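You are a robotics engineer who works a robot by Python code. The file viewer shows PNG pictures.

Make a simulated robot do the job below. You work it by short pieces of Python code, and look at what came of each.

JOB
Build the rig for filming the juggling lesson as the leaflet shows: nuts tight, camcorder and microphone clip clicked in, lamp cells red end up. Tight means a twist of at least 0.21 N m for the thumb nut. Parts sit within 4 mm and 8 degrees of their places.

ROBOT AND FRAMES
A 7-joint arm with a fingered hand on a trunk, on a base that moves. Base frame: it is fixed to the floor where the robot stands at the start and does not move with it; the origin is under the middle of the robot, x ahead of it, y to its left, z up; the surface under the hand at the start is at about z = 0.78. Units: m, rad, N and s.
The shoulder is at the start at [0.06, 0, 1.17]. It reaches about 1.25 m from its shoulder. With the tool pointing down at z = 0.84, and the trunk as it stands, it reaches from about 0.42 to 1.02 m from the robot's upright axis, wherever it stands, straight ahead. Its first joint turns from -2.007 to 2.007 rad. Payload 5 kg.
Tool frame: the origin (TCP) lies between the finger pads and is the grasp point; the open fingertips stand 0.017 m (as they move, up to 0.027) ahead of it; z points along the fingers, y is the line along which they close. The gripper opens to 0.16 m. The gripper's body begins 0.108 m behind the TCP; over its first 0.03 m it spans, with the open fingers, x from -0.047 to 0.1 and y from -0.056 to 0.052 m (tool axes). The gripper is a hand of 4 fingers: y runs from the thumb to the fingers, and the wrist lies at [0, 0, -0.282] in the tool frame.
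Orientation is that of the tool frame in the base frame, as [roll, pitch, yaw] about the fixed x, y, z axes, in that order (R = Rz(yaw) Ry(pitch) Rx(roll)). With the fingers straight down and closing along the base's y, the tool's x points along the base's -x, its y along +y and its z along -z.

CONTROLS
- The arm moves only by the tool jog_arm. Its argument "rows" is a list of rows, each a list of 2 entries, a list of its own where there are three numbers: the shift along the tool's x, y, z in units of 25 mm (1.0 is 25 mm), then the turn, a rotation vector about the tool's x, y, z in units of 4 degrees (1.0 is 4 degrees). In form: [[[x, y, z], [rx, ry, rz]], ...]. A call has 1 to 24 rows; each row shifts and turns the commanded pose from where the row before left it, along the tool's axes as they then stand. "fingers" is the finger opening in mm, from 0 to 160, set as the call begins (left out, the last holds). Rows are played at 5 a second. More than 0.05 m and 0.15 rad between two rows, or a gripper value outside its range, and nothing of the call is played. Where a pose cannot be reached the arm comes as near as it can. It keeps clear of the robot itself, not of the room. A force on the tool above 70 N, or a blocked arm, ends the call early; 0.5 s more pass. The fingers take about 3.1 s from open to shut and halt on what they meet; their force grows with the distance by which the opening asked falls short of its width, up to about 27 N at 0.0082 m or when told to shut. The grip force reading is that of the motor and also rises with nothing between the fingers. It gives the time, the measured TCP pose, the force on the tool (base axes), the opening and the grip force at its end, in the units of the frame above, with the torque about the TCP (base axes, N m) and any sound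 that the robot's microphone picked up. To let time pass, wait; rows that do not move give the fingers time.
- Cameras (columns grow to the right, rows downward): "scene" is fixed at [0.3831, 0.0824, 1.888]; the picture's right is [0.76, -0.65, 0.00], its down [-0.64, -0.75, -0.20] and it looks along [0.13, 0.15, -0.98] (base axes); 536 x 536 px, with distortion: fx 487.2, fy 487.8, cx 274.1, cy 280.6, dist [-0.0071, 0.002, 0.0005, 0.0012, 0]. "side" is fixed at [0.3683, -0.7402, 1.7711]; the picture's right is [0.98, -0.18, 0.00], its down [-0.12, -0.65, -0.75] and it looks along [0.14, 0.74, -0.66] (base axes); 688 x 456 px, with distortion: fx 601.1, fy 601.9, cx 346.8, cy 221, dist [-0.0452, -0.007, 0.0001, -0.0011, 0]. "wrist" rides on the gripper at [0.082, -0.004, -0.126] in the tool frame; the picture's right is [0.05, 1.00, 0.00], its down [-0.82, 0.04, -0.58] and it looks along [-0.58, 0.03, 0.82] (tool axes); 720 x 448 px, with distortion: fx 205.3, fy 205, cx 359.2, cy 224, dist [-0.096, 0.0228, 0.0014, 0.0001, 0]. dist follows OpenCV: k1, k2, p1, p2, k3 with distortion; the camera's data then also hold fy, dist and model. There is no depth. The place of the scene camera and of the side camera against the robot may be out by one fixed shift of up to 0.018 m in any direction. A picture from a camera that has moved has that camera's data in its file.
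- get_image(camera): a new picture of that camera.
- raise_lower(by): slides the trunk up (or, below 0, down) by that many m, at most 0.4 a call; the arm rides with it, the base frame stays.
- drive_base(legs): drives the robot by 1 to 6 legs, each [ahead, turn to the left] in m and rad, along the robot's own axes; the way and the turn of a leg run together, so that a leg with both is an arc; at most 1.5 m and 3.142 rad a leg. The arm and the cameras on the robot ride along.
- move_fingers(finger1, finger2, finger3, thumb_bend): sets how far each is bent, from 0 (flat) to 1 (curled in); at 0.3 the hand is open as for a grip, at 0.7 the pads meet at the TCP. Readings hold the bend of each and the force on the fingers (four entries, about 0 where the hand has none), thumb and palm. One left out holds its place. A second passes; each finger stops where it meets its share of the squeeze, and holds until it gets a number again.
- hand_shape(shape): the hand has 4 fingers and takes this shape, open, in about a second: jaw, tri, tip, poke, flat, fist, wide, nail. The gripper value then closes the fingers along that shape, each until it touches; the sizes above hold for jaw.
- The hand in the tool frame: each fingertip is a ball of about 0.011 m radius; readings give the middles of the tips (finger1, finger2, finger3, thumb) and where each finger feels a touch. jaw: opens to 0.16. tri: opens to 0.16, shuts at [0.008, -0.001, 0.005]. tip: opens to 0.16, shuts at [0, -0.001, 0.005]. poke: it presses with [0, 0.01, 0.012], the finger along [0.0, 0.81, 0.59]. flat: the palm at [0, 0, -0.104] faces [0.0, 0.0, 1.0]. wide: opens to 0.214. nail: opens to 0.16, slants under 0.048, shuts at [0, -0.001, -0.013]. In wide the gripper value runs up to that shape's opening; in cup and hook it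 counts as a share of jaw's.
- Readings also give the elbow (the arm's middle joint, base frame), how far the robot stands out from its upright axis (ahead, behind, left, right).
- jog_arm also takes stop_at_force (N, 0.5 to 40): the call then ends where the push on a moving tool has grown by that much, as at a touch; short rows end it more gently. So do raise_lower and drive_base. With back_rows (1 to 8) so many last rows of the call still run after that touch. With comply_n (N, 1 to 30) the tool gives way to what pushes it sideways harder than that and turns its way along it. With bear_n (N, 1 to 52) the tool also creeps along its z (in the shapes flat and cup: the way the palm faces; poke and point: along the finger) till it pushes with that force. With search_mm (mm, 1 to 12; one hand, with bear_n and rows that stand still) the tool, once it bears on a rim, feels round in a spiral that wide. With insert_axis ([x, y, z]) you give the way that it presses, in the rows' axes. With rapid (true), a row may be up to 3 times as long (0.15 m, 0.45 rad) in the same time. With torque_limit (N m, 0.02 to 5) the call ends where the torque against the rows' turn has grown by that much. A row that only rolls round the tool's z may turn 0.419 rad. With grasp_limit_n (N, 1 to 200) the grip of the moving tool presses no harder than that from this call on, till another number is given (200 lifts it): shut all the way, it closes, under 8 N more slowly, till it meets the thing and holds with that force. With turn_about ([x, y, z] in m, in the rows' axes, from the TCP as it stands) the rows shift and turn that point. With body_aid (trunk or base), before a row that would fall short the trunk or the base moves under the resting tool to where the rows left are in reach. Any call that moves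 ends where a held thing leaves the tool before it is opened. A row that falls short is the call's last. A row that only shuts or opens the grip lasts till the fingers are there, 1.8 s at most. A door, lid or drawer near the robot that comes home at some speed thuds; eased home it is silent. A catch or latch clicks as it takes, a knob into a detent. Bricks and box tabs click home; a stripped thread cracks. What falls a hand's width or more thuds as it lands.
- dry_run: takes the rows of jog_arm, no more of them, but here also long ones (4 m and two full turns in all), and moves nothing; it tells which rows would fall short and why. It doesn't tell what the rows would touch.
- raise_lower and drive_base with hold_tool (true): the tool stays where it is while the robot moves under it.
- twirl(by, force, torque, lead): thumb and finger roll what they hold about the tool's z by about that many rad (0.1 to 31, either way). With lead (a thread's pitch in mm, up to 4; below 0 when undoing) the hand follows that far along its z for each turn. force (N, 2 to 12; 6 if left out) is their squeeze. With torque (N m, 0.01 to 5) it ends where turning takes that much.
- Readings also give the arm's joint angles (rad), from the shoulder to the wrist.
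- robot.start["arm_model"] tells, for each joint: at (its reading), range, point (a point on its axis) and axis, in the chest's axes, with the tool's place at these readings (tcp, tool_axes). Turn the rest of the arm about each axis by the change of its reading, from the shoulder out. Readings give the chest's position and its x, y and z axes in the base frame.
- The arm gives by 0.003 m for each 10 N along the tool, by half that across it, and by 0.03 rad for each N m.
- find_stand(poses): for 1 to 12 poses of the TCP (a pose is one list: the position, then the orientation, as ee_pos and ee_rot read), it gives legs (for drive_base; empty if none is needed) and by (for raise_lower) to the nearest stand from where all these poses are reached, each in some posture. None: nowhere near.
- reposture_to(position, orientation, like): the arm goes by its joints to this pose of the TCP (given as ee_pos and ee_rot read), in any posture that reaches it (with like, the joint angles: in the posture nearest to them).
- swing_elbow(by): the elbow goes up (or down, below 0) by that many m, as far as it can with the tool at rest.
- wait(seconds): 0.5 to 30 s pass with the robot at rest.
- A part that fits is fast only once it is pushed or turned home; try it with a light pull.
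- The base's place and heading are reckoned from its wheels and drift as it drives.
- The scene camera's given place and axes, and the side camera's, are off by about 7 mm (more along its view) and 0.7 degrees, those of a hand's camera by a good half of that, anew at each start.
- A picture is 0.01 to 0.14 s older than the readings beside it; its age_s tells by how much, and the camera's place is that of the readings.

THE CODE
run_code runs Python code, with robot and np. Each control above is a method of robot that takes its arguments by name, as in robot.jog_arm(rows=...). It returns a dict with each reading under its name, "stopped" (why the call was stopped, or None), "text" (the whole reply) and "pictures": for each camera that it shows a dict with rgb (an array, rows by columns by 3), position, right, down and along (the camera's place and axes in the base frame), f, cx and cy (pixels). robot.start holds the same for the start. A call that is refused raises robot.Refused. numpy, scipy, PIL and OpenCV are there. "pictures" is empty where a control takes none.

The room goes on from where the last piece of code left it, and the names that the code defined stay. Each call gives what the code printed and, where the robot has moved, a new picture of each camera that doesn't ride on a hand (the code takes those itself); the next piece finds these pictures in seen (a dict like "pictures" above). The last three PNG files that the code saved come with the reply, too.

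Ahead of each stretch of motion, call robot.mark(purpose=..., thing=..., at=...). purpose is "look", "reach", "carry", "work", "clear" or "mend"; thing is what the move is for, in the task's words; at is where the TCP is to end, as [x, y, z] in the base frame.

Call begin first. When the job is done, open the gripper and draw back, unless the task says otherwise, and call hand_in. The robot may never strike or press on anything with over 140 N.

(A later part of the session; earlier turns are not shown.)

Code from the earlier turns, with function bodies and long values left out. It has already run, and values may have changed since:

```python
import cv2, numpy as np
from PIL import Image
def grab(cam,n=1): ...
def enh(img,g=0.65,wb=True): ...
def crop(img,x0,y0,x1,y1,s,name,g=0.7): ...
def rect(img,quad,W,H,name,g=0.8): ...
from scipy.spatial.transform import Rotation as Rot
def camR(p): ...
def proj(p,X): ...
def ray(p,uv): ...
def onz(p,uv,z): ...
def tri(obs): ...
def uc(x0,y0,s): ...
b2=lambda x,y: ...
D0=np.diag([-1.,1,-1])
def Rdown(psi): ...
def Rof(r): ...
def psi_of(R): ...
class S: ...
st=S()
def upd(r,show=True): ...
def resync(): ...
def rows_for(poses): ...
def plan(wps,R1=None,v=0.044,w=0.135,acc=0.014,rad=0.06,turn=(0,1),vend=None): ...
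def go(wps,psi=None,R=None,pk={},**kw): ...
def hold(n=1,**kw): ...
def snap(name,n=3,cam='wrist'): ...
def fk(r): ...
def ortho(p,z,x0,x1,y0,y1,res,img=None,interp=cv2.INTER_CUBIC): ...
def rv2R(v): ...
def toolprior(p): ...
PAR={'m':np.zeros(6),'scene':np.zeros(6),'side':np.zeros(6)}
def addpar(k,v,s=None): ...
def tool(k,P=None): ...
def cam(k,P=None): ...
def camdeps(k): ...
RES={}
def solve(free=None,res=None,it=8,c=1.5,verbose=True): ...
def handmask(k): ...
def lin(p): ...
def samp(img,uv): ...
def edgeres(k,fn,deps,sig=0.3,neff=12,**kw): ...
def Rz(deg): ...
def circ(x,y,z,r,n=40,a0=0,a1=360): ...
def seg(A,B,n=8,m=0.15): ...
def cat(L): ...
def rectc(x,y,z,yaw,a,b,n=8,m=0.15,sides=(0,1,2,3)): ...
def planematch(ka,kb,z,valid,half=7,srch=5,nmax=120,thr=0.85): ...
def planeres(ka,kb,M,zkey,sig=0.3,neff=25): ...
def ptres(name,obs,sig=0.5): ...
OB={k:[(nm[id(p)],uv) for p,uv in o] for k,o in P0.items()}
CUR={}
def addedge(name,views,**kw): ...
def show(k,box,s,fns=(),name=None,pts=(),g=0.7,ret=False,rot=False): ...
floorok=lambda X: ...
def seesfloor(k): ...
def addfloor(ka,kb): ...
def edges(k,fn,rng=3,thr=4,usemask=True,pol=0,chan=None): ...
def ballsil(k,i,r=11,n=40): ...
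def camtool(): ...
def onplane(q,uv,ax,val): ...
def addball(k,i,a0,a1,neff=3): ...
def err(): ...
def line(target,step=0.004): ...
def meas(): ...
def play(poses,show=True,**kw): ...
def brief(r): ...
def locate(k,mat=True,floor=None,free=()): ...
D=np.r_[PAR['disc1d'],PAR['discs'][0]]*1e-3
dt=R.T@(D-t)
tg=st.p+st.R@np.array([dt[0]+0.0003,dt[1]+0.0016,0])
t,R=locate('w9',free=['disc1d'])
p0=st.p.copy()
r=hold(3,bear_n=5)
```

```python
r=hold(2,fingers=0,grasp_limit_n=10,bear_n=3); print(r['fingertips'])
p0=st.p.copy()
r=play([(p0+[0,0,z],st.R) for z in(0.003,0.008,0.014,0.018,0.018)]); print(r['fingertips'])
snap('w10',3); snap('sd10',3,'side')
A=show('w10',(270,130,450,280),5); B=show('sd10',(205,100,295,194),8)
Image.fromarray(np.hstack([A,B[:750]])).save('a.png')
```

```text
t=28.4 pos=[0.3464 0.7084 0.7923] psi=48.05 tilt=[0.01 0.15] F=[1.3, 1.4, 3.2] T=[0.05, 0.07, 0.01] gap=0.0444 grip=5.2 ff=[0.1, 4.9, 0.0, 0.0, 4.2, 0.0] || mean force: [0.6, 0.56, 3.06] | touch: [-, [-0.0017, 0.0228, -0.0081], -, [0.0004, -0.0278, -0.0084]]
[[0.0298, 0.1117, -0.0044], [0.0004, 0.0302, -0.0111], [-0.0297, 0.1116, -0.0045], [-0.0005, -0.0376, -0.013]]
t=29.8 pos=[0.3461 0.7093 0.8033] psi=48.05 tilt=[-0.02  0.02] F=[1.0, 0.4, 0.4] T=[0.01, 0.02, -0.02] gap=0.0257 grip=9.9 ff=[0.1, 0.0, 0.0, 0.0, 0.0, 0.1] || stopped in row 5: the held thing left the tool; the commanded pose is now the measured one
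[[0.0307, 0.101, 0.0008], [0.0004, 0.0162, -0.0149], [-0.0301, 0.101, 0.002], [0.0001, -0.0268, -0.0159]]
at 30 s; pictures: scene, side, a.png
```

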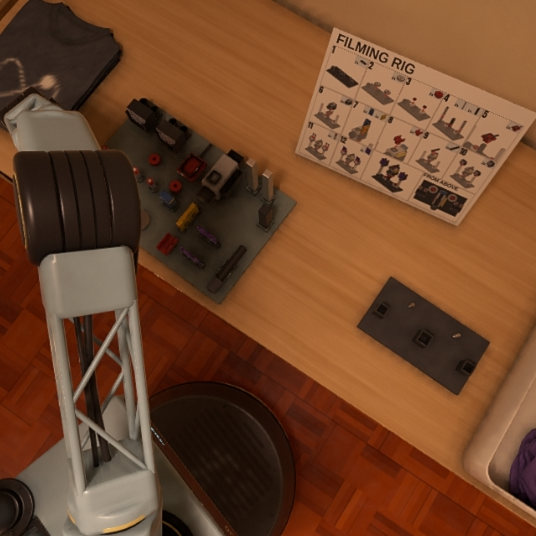

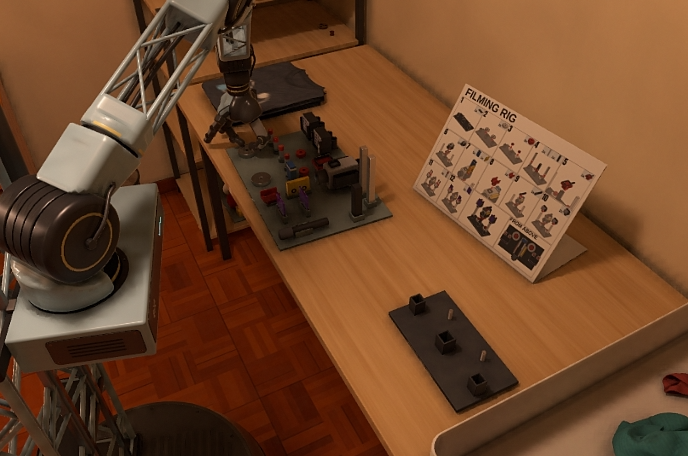

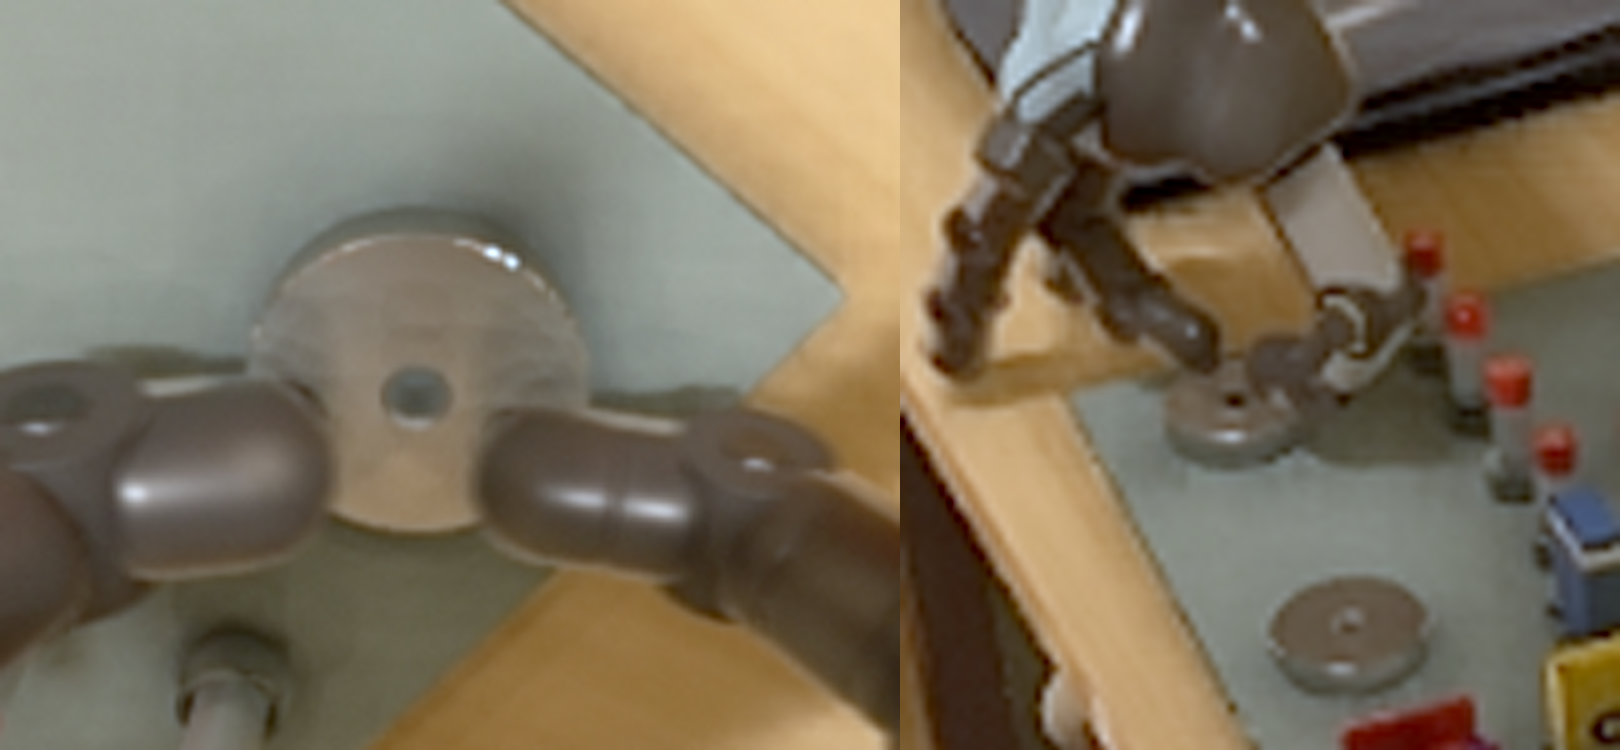

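```python
st.p=meas(); 
addpar('disc1e',PAR['disc1d']); CUR['disc1e']=(lambda P:circ(*P['disc1e'],*P['discs'],n=60),['disc1e','discs'])
t,R=locate('w10',free=['disc1e']); D=np.r_[PAR['disc1e'],PAR['discs'][0]]*1e-3; print(D,R.T@(D-t))
Rg=Rdown(48)@Rot.from_euler('x',-1.2,degrees=True).as_matrix()
print('thumb z',(Rg@[0,-0.06,0])[2])
st.R=Rof(st.r)
tg=D-Rg@np.array([0,-0.0225,0]); tg[2]=0.830
go([[st.p[0],st.p[1],0.818],tg],R=Rg,pk=dict(rad=0.008,acc=0.008),fingers=40)
r=upd(robot.move_fingers(finger1=0,finger2=0.66,finger3=0,thumb_bend=0.445)); print(r['fingertips'],r['bend'],r['shape'])
snap('w11',3); t,R=locate('w11',free=['disc1e']); print(t,R.T@(D-t))
A=show('w11',(220,130,500,300),5,['disc1e',ballsil('w11',1,10.5),ballsil('w11',3,12.3)],'a.png');
```

```text
[0.3468 0.7051 0.7991] [ 0.0017 -0.0028  0.0043]
thumb z -0.0012565451930014171
t=31.9 pos=[0.3287 0.7187 0.8296] psi=48.11 tilt=[-0.71  0.63] F=[0.4, -0.3, -0.4] T=[-0.01, 0.02, 0.02] gap=0.0382 grip=0.1 ff=[0.0, 0.0, 0.1, 0.1, 0.0, 0.0]
t=33.1 pos=[0.3288 0.7185 0.8293] psi=47.99 tilt=[-0.66  0.6 ] F=[-1.2, -0.1, 0.5] T=[0.01, -0.01, -0.02] gap=0.1615 grip=0.0 ff=[0.1, 0.0, 0.0, 0.0, 0.0, 0.0] || mean force: [-0.09, 0.25, 0.04]
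[[0.0301, 0.1246, -0.015], [-0.0001, 0.0226, -0.0093], [-0.0305, 0.1232, -0.015], [0.0002, -0.0487, -0.0047]] [0.0, 0.69, 0.02, 0.43] fingers
[0.3295 0.7193 0.8292] [-0.001  -0.0229  0.0298]
at 33 s; pictures: scene, side, a.png
```

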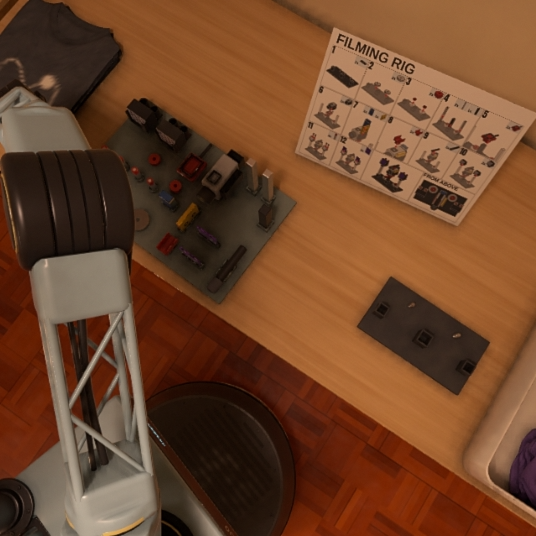

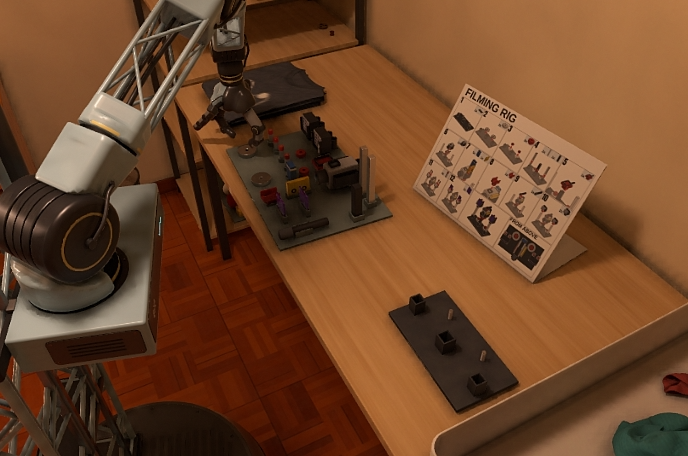

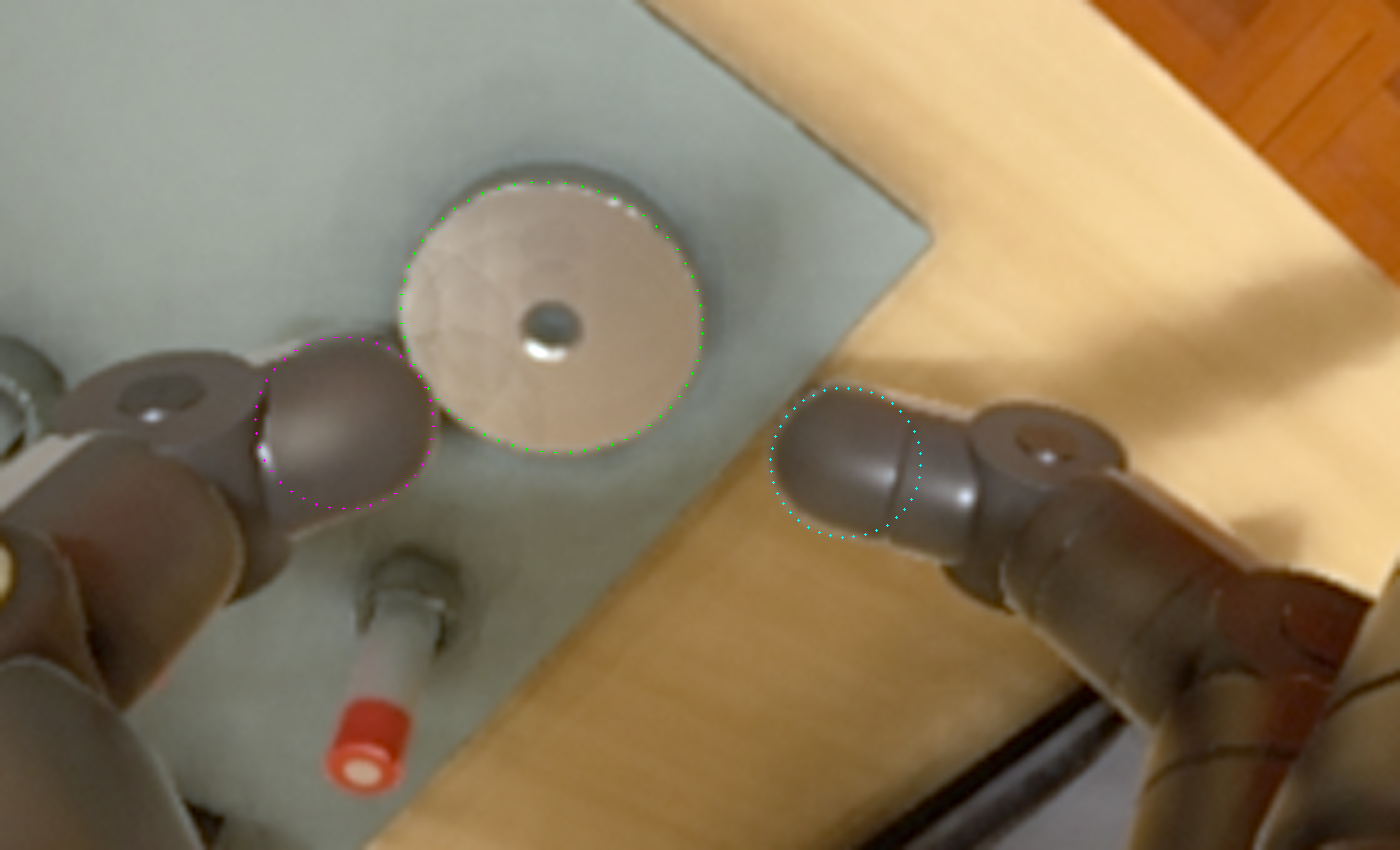

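```python
r=upd(robot.wait(seconds=1.0)); print(r['fingertips'],r['bend'],r['shape'])
```

```text
t=34.1 pos=[0.3288 0.7185 0.8293] psi=47.99 tilt=[-0.66  0.6 ] F=[0.1, 0.5, 0.0] T=[0.01, 0.0, -0.01] gap=0.1691 grip=0.1 ff=[0.0, 0.1, 0.0, 0.1, 0.0, 0.0] || mean force: [0.22, 0.15, 0.05]
[[0.0301, 0.1246, -0.015], [-0.0004, 0.0152, -0.0055], [-0.0305, 0.1232, -0.015], [0.0, -0.0555, 0.0005]] [0.0, 0.71, 0.02, 0.43] fingers
at 34 s; pictures: scene, side
```

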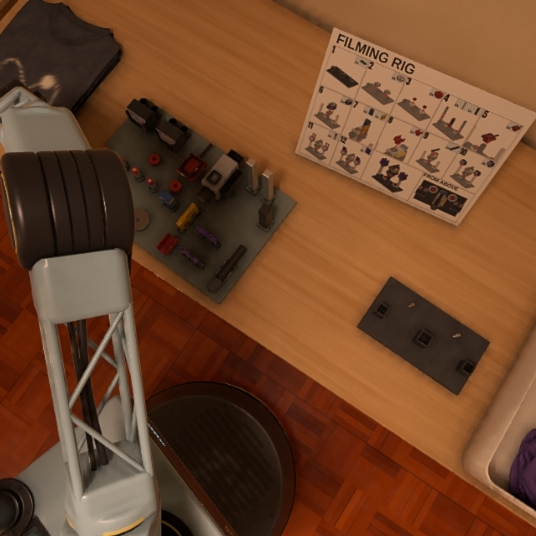

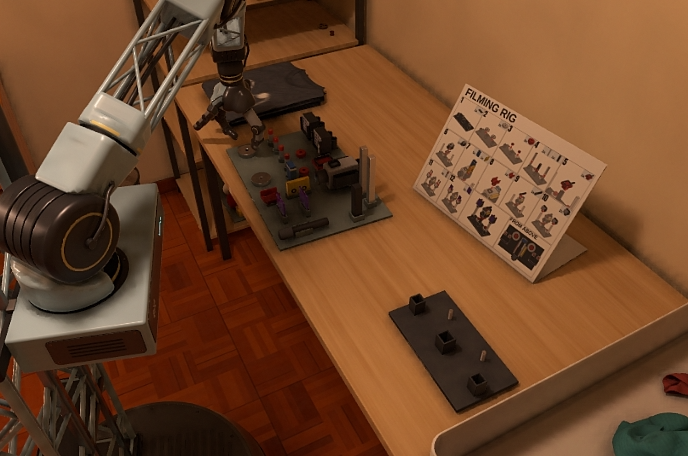

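```python
for i in range(3):
    f0=np.array(st.r['fingertips']); r=upd(robot.wait(seconds=1.0),False); print(r['fingertips'],r['bend'])
    if np.abs(np.array(r['fingertips'])-f0).max()<0.001: break
```

```text
[[0.0301, 0.1246, -0.015], [-0.0006, 0.0077, -0.0028], [-0.0305, 0.1232, -0.015], [-0.0005, -0.0657, 0.0032]] [0.0, 0.73, 0.02, 0.45]
[[0.0301, 0.1246, -0.015], [0.0008, 0.012, 0.0008], [-0.0305, 0.1232, -0.015], [-0.0005, -0.0657, 0.0032]] [0.0, 0.71, 0.02, 0.45]
[[0.0301, 0.1246, -0.015], [-0.0005, 0.0161, 0.0044], [-0.0305, 0.1232, -0.015], [-0.0005, -0.0657, 0.0032]] [0.0, 0.68, 0.02, 0.45]
at 37 s; pictures: scene, side
```

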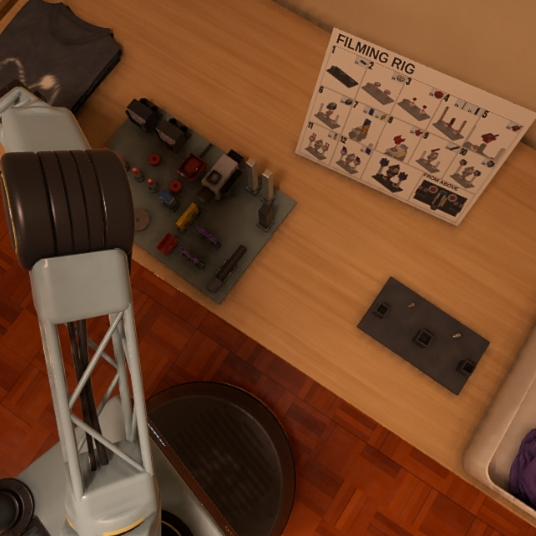

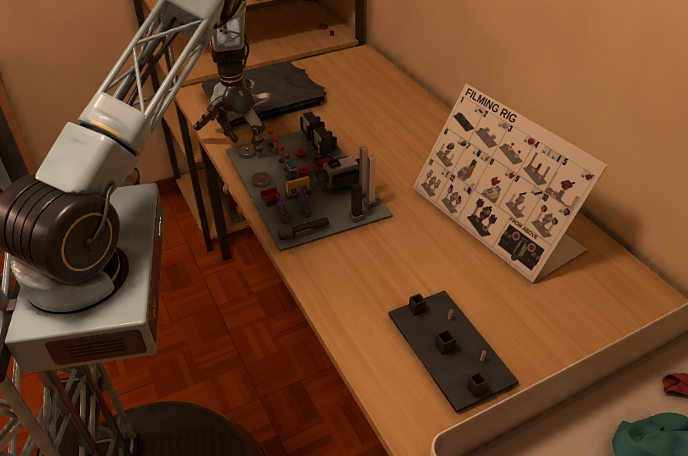

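```python
robot.mark(purpose='mend',thing='first weight disc, new grip',at=[0.33,0.719,0.805])
p0=st.p.copy()+st.R@np.array([-0.0008,0,0])
r=play([(p0+[0,0,-z],st.R) for z in(0.005,0.010,0.015,0.019,0.022,0.024,0.026,0.028)],stop_at_force=3,grasp_limit_n=20)
print(r['fingertips'])
snap('w12',2); t,R=locate('w12',free=['disc1e']); print(t,R.T@(D-t))
```

```text
t=39.3 pos=[0.3295 0.7203 0.8068] psi=47.99 tilt=[-0.75  0.67] F=[-0.6, -1.2, 4.0] T=[-0.01, 0.02, 0.0] gap=0.1817 grip=1.3 ff=[0.1, 3.2, 0.0, 0.0, 0.0, 0.0] || touch: [-, [-0.0003, 0.0159, 0.0196], -, -] | stopped in row 8: the force on the tool changed by as much as was asked; the commanded pose now lies on the row's line, as far along as the tool got
[[0.03, 0.1278, -0.0183], [0.0002, 0.018, 0.0065], [-0.0303, 0.1265, -0.0156], [-0.0005, -0.0657, 0.0032]]
[0.3298 0.7203 0.8062] [-0.     -0.023   0.0067]
at 39 s; pictures: scene, side
```

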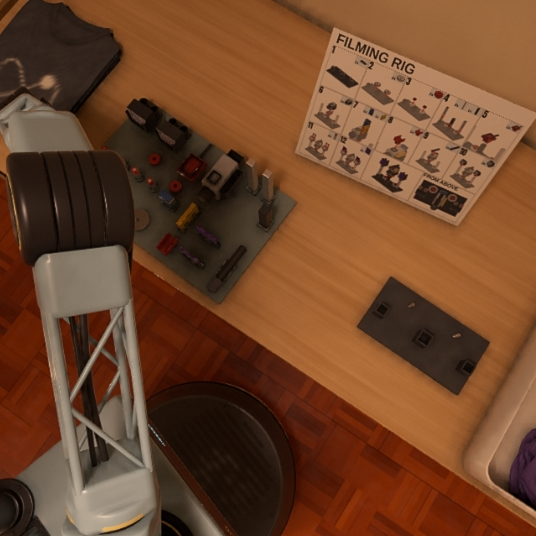

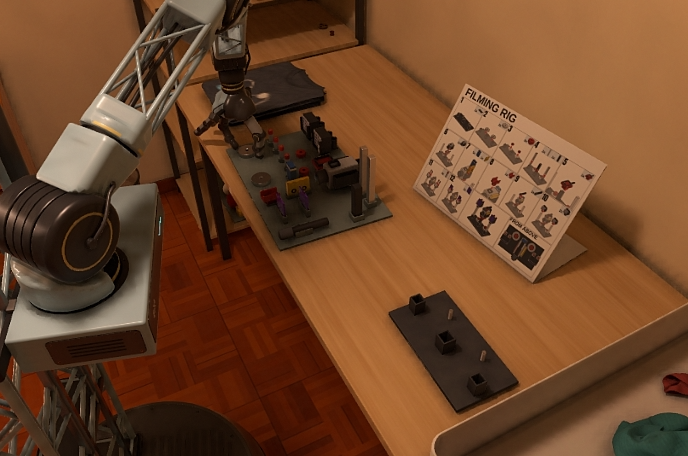

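```python
piv=np.array([0,0.016,0.0196]); Pw=st.p+st.R@piv+[0,0,0.0003]; ps=[]
for a_ in(0.7,1.3,1.9):
    Q=st.R@Rot.from_euler('x',-a_,degrees=True).as_matrix(); ps.append((Pw-Q@piv,Q))
r=play(ps); print(r['fingertips'])
r=upd(robot.move_fingers(finger2=0.85,thumb_bend=0.6)); print(r['fingertips'],r['bend'])
```

```text
t=40.4 pos=[0.33   0.7213 0.8084] psi=47.93 tilt=[-1.89  1.63] F=[-2.4, 1.0, 6.4] T=[-0.27, -0.33, -0.07] gap=0.1823 grip=3.0 ff=[0.0, 0.0, 0.0, 0.0, 6.2, 0.1] || touch: [-, -, -, [0.001, -0.0749, 0.0175]]
[[0.03, 0.1278, -0.0183], [-0.0003, 0.0198, 0.0059], [-0.0303, 0.1265, -0.0156], [0.0006, -0.0664, 0.0044]]
t=41.6 pos=[0.333  0.7202 0.8088] psi=47.82 tilt=[-1.69  1.68] F=[2.4, -1.7, 6.5] T=[-0.32, -0.33, 0.01] gap=0.1744 grip=11.4 ff=[0.0, 8.6, 0.1, 0.0, 14.3, 0.0] || mean force: [0.71, -1.08, 6.96] | touch: [-, [-0.002, 0.0021, 0.0109], -, [0.0001, -0.0557, 0.0123]]
[[0.03, 0.1278, -0.0183], [-0.0002, 0.0071, 0.0017], [-0.0303, 0.1265, -0.0156], [-0.0005, -0.0577, 0.0048]] [0.0, 0.73, 0.0, 0.48]
at 42 s; pictures: scene, side
```

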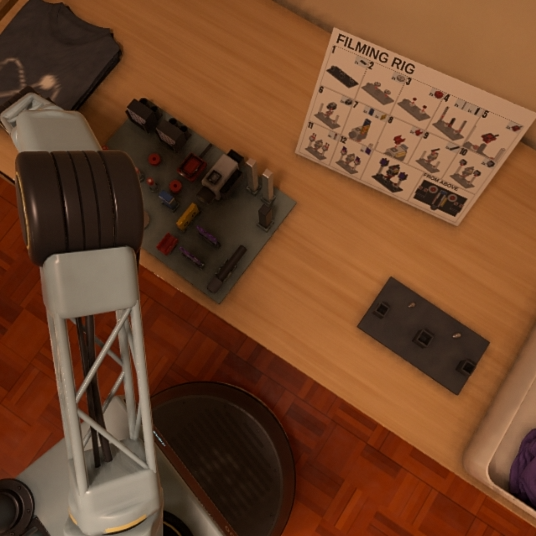

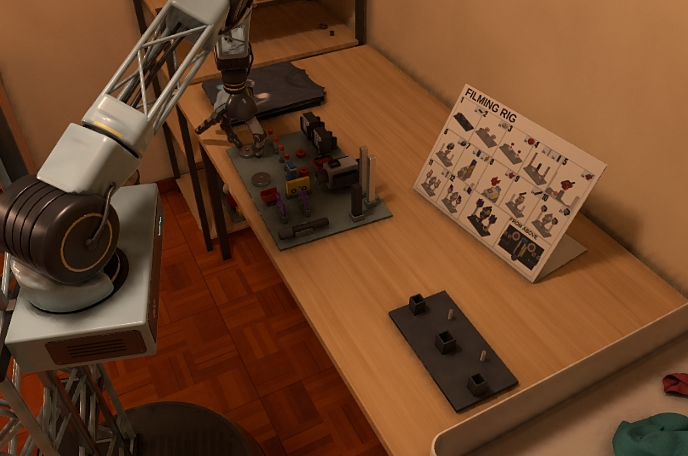

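```python
p0=st.p.copy()
r=play([(p0+[0,0,z],st.R) for z in(0.002,0.005,0.009,0.013,0.013,0.013)]); print(r['fingertips'],r['bend'])
snap('w13',3); snap('sd13',3,'side')
A=show('w13',(250,130,430,280),5); B=show('sd13',(205,100,295,194),8)
Image.fromarray(np.hstack([A,B[:750]])).save('a.png')
```

```text
t=42.9 pos=[0.3296 0.7206 0.8186] psi=47.99 tilt=[-2.32  2.09] F=[-0.2, 0.1, -2.0] T=[0.04, 0.01, 0.0] gap=0.1724 grip=7.6 ff=[0.0, 7.6, 0.1, 0.0, 7.1, 0.0] || mean force: [0.12, -0.23, -2.08] | touch: [-, [-0.0023, 0.004, 0.0128], -, [-0.0004, -0.046, 0.0081]]
[[0.03, 0.1278, -0.0183], [0.0006, 0.0078, 0.0024], [-0.0303, 0.1265, -0.0156], [0.0, -0.0558, 0.0057]] [0.0, 0.72, 0.0, 0.51]
at 43 s; pictures: scene, side, a.png
```

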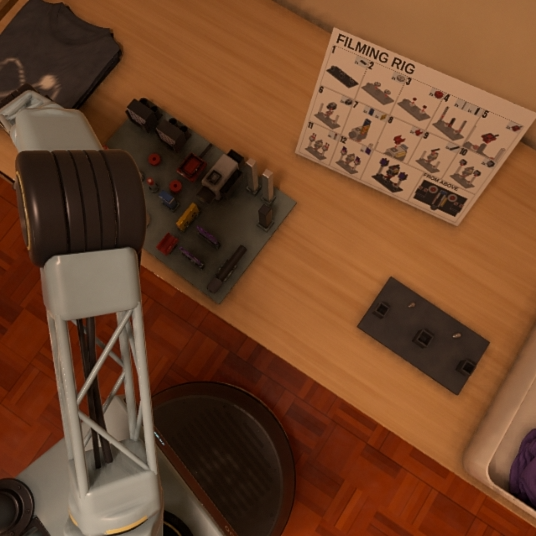

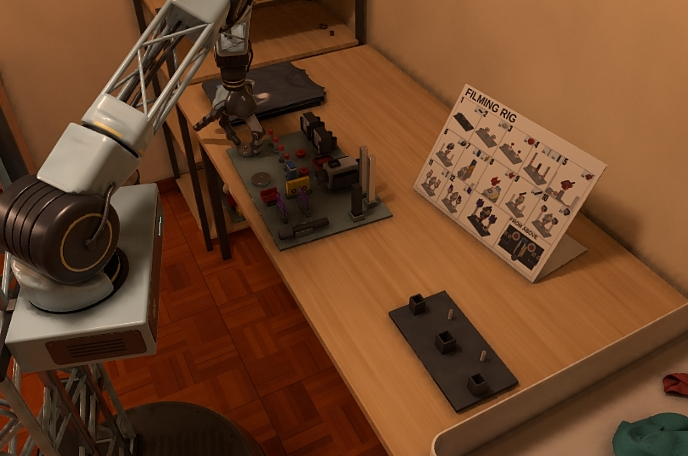

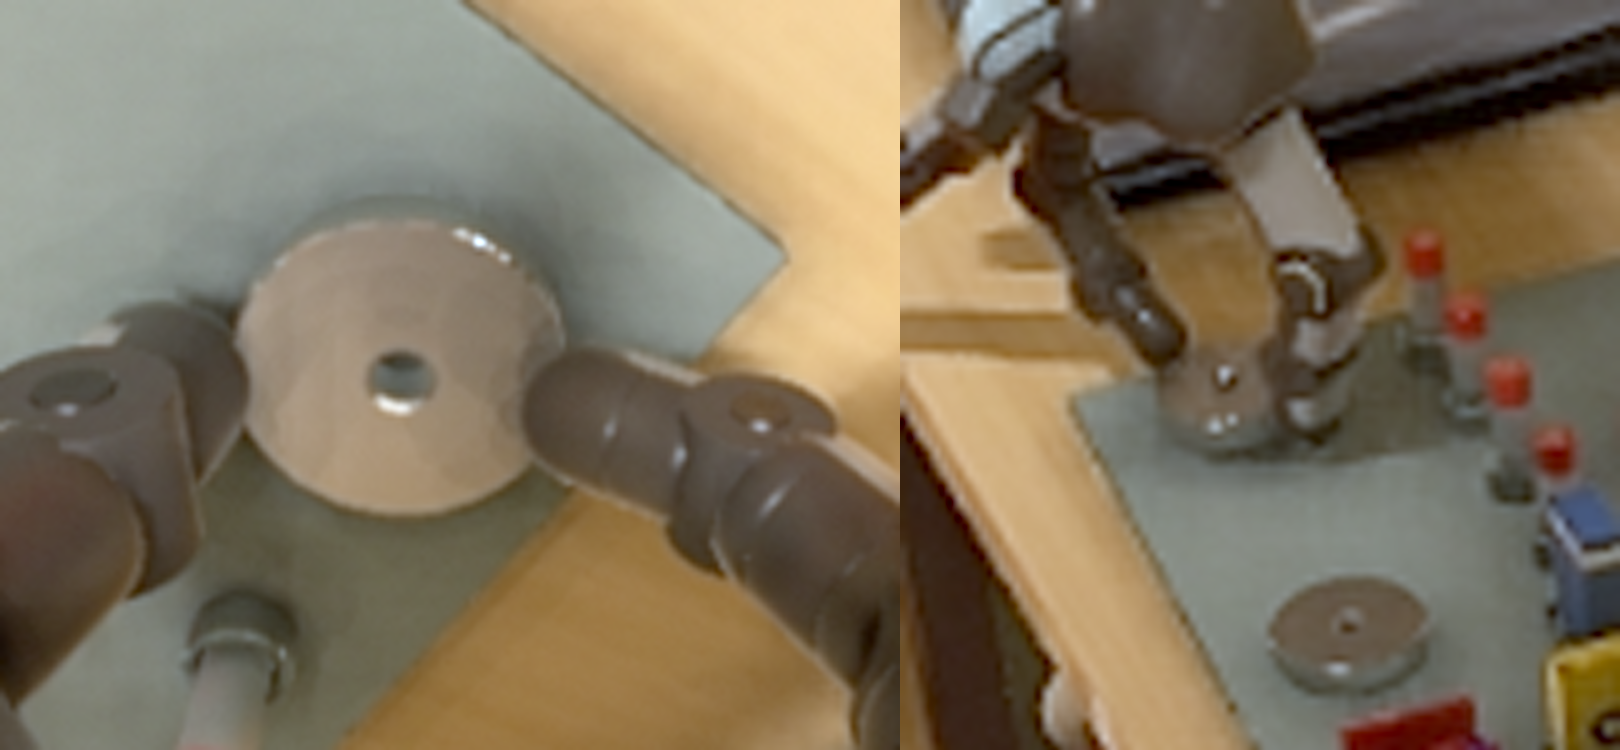

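```python
def inhand(k,key,init,shape,pri=(3,3,3,5,5,5),rng=3,usemask=True,it=3,**kw):
    # shape: X,T in the part's own frame (m), z up, x=-tool x ; pose: mm and degrees in tool axes
    addpar(key,init,pri)
    def fn(P):
        t,R=tool(k,P); h=P[key]; Q=R@rv2R(np.radians(h[3:]))@D0; X,T=shape
        return t+R@h[:3]*1e-3+X@Q.T, T@Q.T
    CUR[key]=(fn,[key])
    for i in range(it):
        rs={'a':edgeres(k,fn,[key],rng=rng,usemask=usemask,neff=30,**kw)}; solve(free=[key],res=rs,verbose=False)
    r=rs['a'][1](PAR)[0]; print(key,PAR[key].round(2),solve.sd[key].round(2),'n',len(r),'med',np.median(np.abs(r)).round(2)); return PAR[key].copy()
DISC=cat([circ(0,0,0,25.8,60)])
h=inhand('w13','h13',[0,-21.5,9,3,0,0],DISC)
Q=st.R@rv2R(np.radians(h[3:]))@D0; print('disc normal',np.degrees(Q[:2,2]))
robot.mark(purpose='carry',thing='first weight disc',at=[0.7495,-0.077,0.815])
Rel=Rdown(48).T@st.R
r=go([[0.33,0.72,0.86]],pk=dict(acc=0.005)); print(r['fingertips'])
```

```text
h13 [  1.23 -20.36   8.45   4.82  -0.83  -0.02] [0.38 0.15 0.78 0.62 0.78 5.  ] n 38 med 0.37
disc normal [-1.8329  0.5383]
t=44.4 pos=[0.3311 0.7193 0.8581] psi=47.99 tilt=[-2.24  2.1 ] F=[-0.5, 0.0, -1.3] T=[0.04, 0.06, 0.03] gap=0.1724 grip=6.9 ff=[0.0, 7.5, 0.0, 0.0, 7.1, 0.1] || touch: [-, [-0.0023, 0.005, 0.0136], -, [0.0006, -0.0454, 0.0081]]
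[[0.03, 0.1278, -0.0183], [0.0006, 0.0078, 0.0024], [-0.0303, 0.1265, -0.0156], [0.0, -0.0558, 0.0057]]
at 44 s; pictures: scene, side
```

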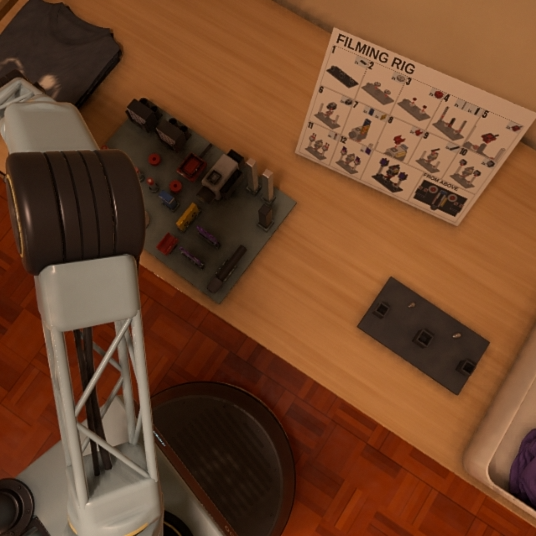

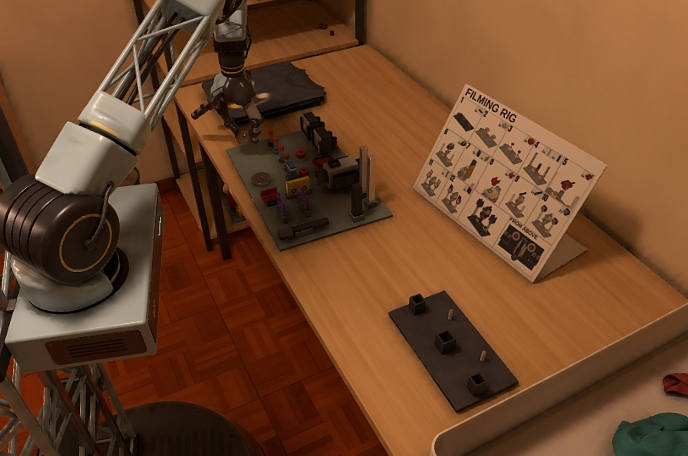

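```python
def go(wps,psi=None,R=None,pk={},**kw):
    if psi is not None: R=Rdown(psi)
    ps=plan(wps,R,**pk)
    if len(ps)>24:
        for v,acc in((0.047,0.014),(0.0495,0.017),(0.0495,0.025)):
            ps=plan(wps,R,**{**pk,'v':v,'acc':acc,'w':0.148})
            if len(ps)<=24: break
        print('rows',len(ps))
    return play(ps,**kw)
def level(h,psi):   # tool orientation that stands the held part upright, the part's own heading at psi
    return Rz(psi)@(rv2R(np.radians(h[3:]))@D0).T
Rl=level(h,15)
r=go([[0.355,0.64,0.892],[0.46,0.32,0.895],[0.725,-0.066,0.875]],R=Rl,pk=dict(rad=0.1,acc=0.011)); print(r['fingertips'],r['joint angles'])
snap('w14',4)
h=inhand('w14','h14',h,DISC)
show('w14',(180,60,540,320),4,['plate','h14'],'a.png');
```

```text
t=49.7 pos=[ 0.7249 -0.0667  0.874 ] psi=15.21 tilt=[-2.06  4.51] F=[-0.8, 0.0, -2.7] T=[0.06, 0.04, 0.01] gap=0.1723 grip=7.1 ff=[0.1, 7.1, 0.0, 0.1, 6.9, 0.1] || touch: [-, [-0.0011, 0.0044, 0.0126], -, [0.0, -0.0462, 0.008]]
[[0.03, 0.1278, -0.0183], [0.0006, 0.0078, 0.0024], [-0.0303, 0.1265, -0.0156], [0.0, -0.0558, 0.0057]] [0.522, 0.838, 0.539, 1.756, -0.485, 0.735, -1.585]
h14 [  0.05 -20.81   9.98   3.76  -1.27  -0.05] [0.41 0.16 0.84 0.61 0.83 5.  ] n 37 med 0.32
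at 50 s; pictures: scene, side, a.png
```

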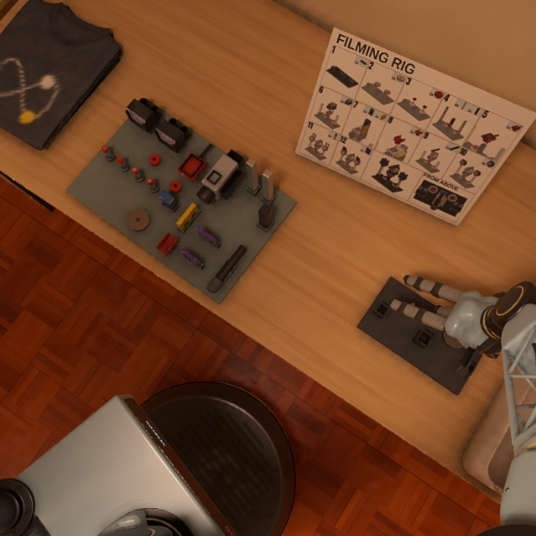

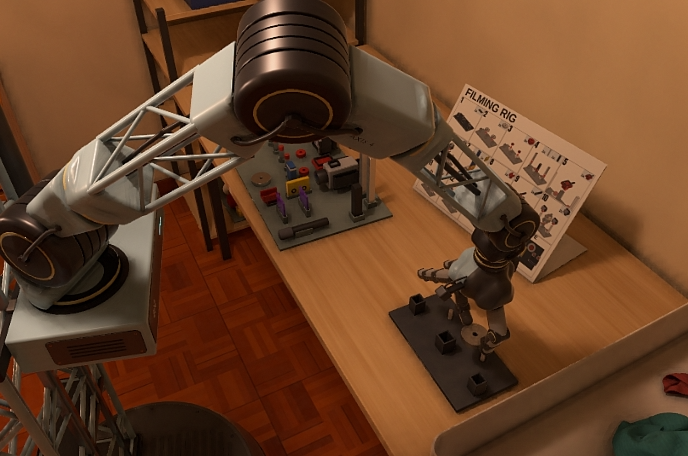

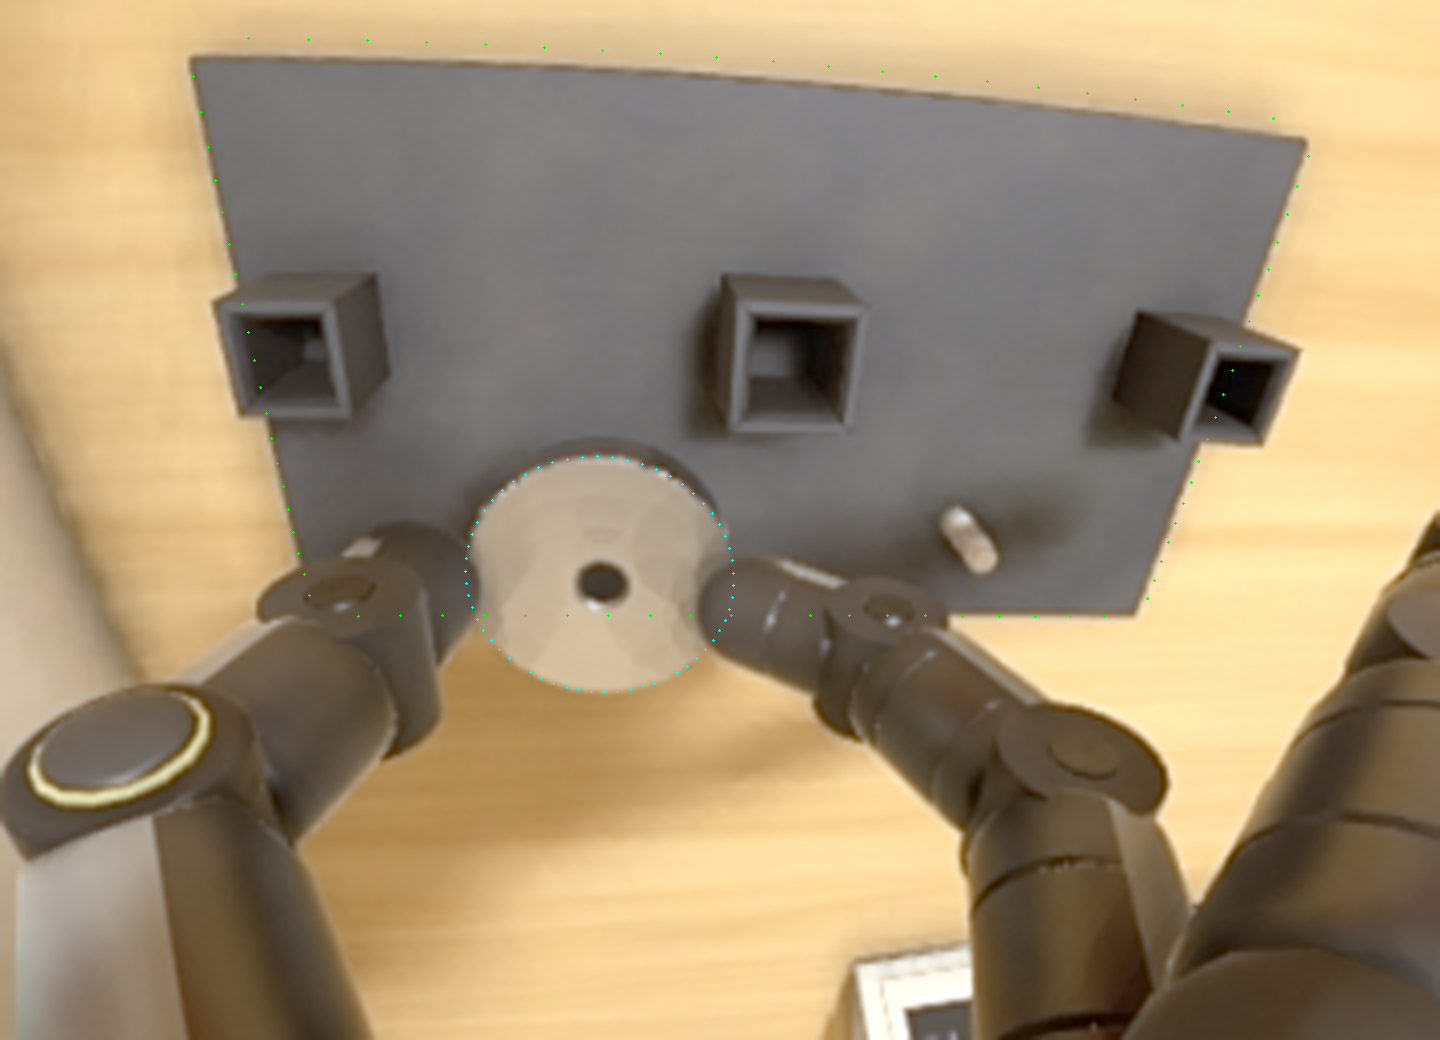

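```python
def pl(P,u,v,w=0):
    p=P['plate']; return np.array([p[0],p[1],p[2]])+Rz(p[3])@np.array([u,v,w],float)
addpar('sockC',[0,33,29,21]); addpar('sockS',[0,108,33,24,16]); addpar('stud',[45,58,27,4])
def sockfn(P,which,inner=(0,1,2,3),outer=(0,1,2,3)):
    if which=='C': u,hh,o,i=P['sockC']; v=0
    else: u,v,hh,o,i=P['sockS']; v=v if which=='L' else -v
    c=pl(P,u,v,hh); L=[]
    if outer: L.append(rectc(*c,P['plate'][3],o,o,n=6,m=0.2,sides=outer))
    if inner: L.append(rectc(*c,P['plate'][3],i,i,n=6,m=0.25,sides=inner))
    return cat(L)
for w_ in 'LCR': CUR['sock'+w_+'_']=(lambda P,w_=w_:sockfn(P,w_),['plate','sockC','sockS'])
def ptmodel(name,fn,deps,obs,sig=0.4):
    for k,uv in obs: RES[f'pm_{name}_{k}']=(deps+camdeps(k),lambda P,k=k,uv=np.array(uv):((proj(cam(k,P),fn(P)*1e-3)-uv)/sig,np.ones(2)))
for k in list(RES):
    if k.startswith('e_plate') or k.startswith('pt_p_p') and k[6] in 'FB' or k.startswith('pt_p_sock') or k.startswith('pt_p_stud'): del RES[k]
u=uc(180,60,4)
def sc_(P,w_,su,sv,top=1,inner=0):
    if w_=='C': uu,hh,o,i=P['sockC']; v=0
    else: uu,v,hh,o,i=P['sockS']; v=v if w_=='L' else -v
    s=(i if inner else o)/2; return pl(P,uu+su*s,v+sv*s,hh*top)
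dp=['plate','sockC','sockS']
for nm_,w_,su,sv,top,inn,xy in [('a','C',-1,-1,1,0,(735,303)),('b','C',-1,1,1,0,(868,307)),('c','C',1,1,1,0,(854,432)),('d','C',1,-1,1,0,(728,432)),('e','C',-1,-1,0,0,(722,273)),('f','C',-1,1,0,0,(836,278)),('g','C',-1,-1,1,1,(752,317)),('h','C',-1,1,1,1,(851,319)),
  ('i','R',-1,-1,1,0,(213,301)),('j','R',-1,1,1,0,(338,301)),('k','R',1,1,1,0,(352,418)),('l','R',1,-1,1,0,(238,414)),('m','R',-1,1,0,0,(377,273)),('n','R',1,1,0,0,(389,375)),('o','R',-1,-1,1,1,(236,315)),('p','R',-1,1,1,1,(323,315)),
  ('q','L',-1,1,1,0,(1301,350)),('r','L',-1,-1,1,0,(1212,342)),('s','L',1,-1,1,0,(1177,440)),('t','L',1,1,1,0,(1263,446)),('u','L',-1,-1,0,0,(1138,310))]:
    ptmodel('sk'+nm_,lambda P,a=(w_,su,sv,top,inn):sc_(P,*a),dp,[('w14',u(*xy))],0.6)
for nm_,su,sv,ob in(('FL',-1,1,[('w14',u(1308,141))]),('FR',-1,-1,[('w14',u(191,58))]),('BL',1,1,[('w14',u(1136,615))])):
    ptmodel('pc'+nm_,lambda P,su=su,sv=sv:pl(P,su*P['plate'][4]/2,sv*P['plate'][5]/2),['plate'],ob,0.6)
for w_ in 'LCR': ptmodel('sc'+w_,lambda P,w_=w_:sc_(P,w_,0,0),dp,OB['sock'+w_],0.5)
ptmodel('stL',lambda P:pl(P,P['stud'][0],P['stud'][1],P['stud'][2]),['plate','stud'],OB['studL']+[('w14',u(984,561))],0.6)
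ptmodel('stLb',lambda P:pl(P,P['stud'][0],P['stud'][1],0),['plate','stud'],[('w14',u(955,520))],0.6)
ptmodel('stR',lambda P:pl(P,P['stud'][0],-P['stud'][1],P['stud'][2]),['plate','stud'],OB['studR'],0.6)
solve()
CUR['plateB']=(lambda P:rectc(*P['plate'],n=20,m=0.05,sides=(0,1)),['plate'])
for it in range(2):
    addedge('plate',['w14'],sig=0.3,rng=2,neff=20); addedge('plateB',['sc0','sd0'],sig=0.4,rng=2)
    solve()
for k in ('m','plate','sockC','sockS','stud','v_w14','scene','side'): print(k,PAR[k].round(1),solve.sd[k].round(1))
def studfn(P,sv): 
    u_,v_,h_,r_=P['stud']; return cat([circ(*pl(P,u_,sv*v_,h_),r_,12),circ(*pl(P,u_,sv*v_,0),r_,12)])
show('w14',(210,60,520,230),5,['plate','sockL_','sockC_','sockR_',lambda P:studfn(P,1),lambda P:studfn(P,-1)],'a.png');
```

```text
rms(sig) 1.08 2761
rms(sig) 1.07 2895
rms(sig) 1.08 2896
m [-1.4  0.5 -2.8 -4.6  6.9 -1. ] [0.3 0.2 0.5 0.6 0.8 0.9]
plate [700.4 -50.6 789.9  14.9 139.6 260.2] [0.6 0.5 0.9 0.1 0.5 0.8]
sockC [-13.6  34.   28.2  21.6] [0.3 1.  0.4 0.6]
sockS [-13.6 108.1  34.9  24.   18.5] [0.3 0.4 0.7 0.3 0.6]
stud [36.5 58.3 26.5  4. ] [   0.5    0.5    1.1 1000. ]
v_w14 [-0.1  0.2  0.   1.   0.1  0. ] [0.5 0.5 0.5 1.2 1.2 1.2]
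scene [  1.5   6.1 -16.6  -1.4  -0.6   6.6] [1.1 0.9 1.1 0.7 0.8 0.8]
side [-4.5  2.4 -8.4 -0.7  5.4 -7.4] [1.7 1.4 1.9 0.8 1.  1. ]
at 50 s; pictures: a.png
```

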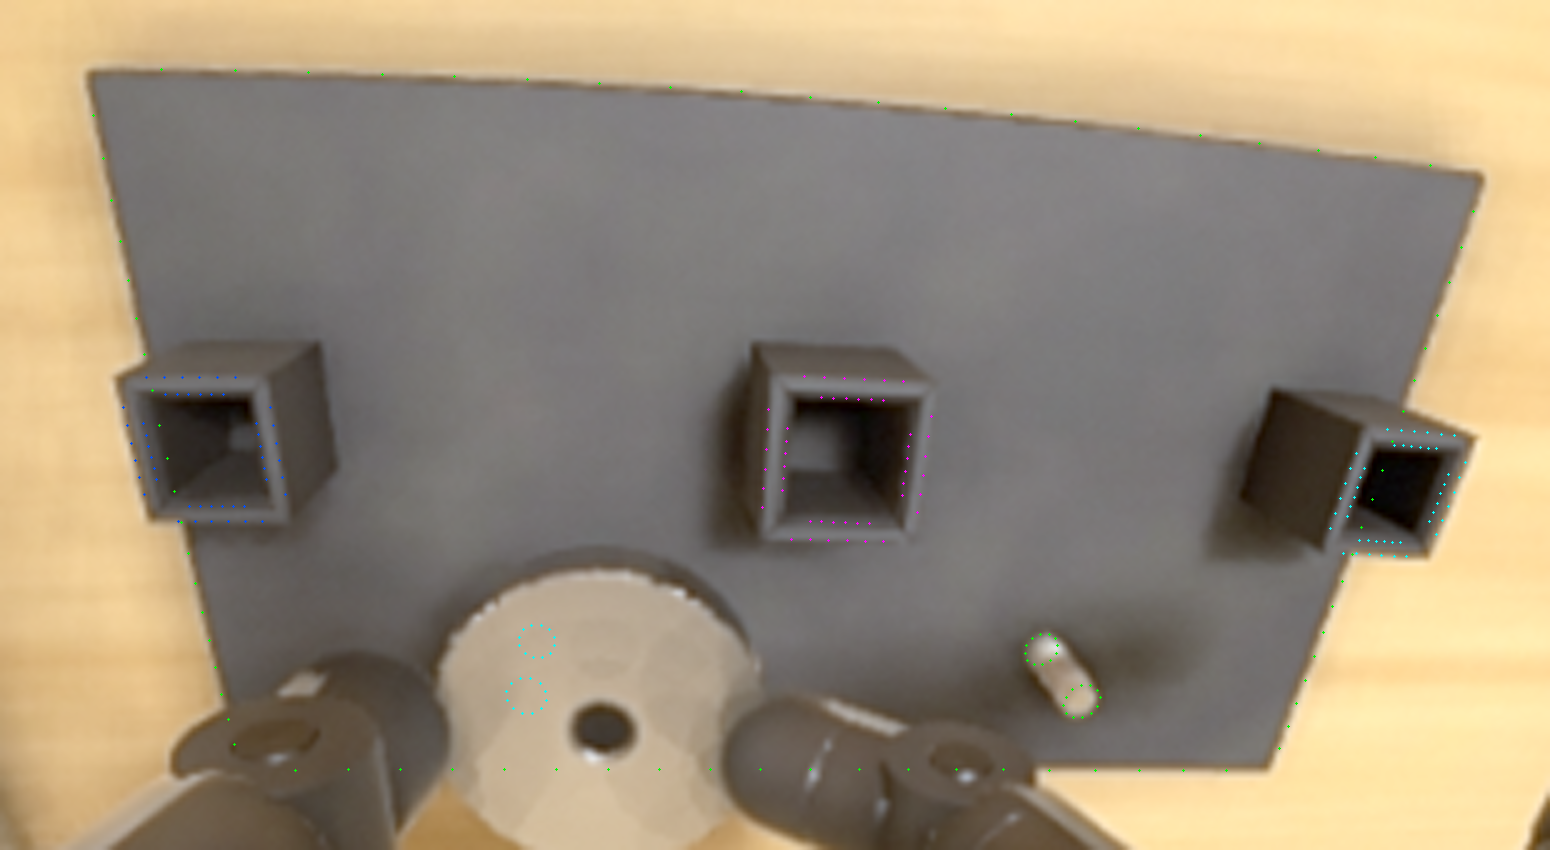

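```python
def locplate(k,free=(),socks='LCR',plate=True):
    for it in range(2):
        if plate: addedge('plate',[k],sig=0.3,rng=3,neff=20)
        for w_ in socks: addedge('sock'+w_+'_',[k],sig=0.4,rng=2,neff=6,thr=2)
        solve(free=['v_'+k]+list(free),verbose=False)
    return tool(k)
def studxy(sv): return pl(PAR,PAR['stud'][0],sv*PAR['stud'][1],PAR['stud'][2])*1e-3
t,R=tool('w14'); e=t-st.p; print('err',e)
Rl=level(h,5); S_=studxy(-1); tg=S_+[0,0,0.017]-Rl@h[:3]*1e-3-e; print(S_,tg)
r=go([tg+[-0.003,0.001,0.016],tg],R=Rl,pk=dict(rad=0.012,acc=0.006,turn=(0,0.8)))
snap('w15',4); t,R=locplate('w15'); h=inhand('w15','h15',h,DISC)
def report(t,R,h,target,depth):
    Q=R@rv2R(np.radians(h[3:]))@D0; c=t+R@h[:3]*1e-3-Q[:,2]*depth
    print('tip-target mm',((c-target)*1e3).round(1),'tilt',np.degrees(Q[:2,2]).round(1),'yaw',np.degrees(np.arctan2(Q[1,0],Q[0,0])).round(1),'tcp-cmd',((t-st.p)*1e3).round(1)); return c-target
d=report(t,R,h,S_,0.012)
show('w15',(180,60,540,320),4,['plate','h15',lambda P:studfn(P,1),lambda P:studfn(P,-1),'sockC_','sockR_','sockL_'],'a.png');
```

```text
err [-0.0008 -0.0009 -0.0008]
[ 0.7507 -0.0976  0.8164] [ 0.75   -0.0767  0.8456]
t=51.2 pos=[ 0.7497 -0.0767  0.8437] psi=5.23 tilt=[-1.5   3.75] F=[-1.4, -0.1, -1.9] T=[0.03, 0.01, -0.04] gap=0.1723 grip=6.9 ff=[0.0, 7.0, 0.1, 0.0, 7.0, 0.0] || touch: [-, [-0.0011, 0.0046, 0.0123], -, [-0.0006, -0.0461, 0.0074]]
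h15 [ -0.03 -20.8   10.17   3.74  -1.58  -0.07] [0.42 0.17 0.85 0.62 0.84 5.  ] n 38 med 0.33
tip-target mm [-0.4  0.1  3.6] tilt [-0.4 -0.2] yaw 5.2 tcp-cmd [-1.4 -0.9 -2. ]
at 51 s; pictures: scene, side, a.png
```

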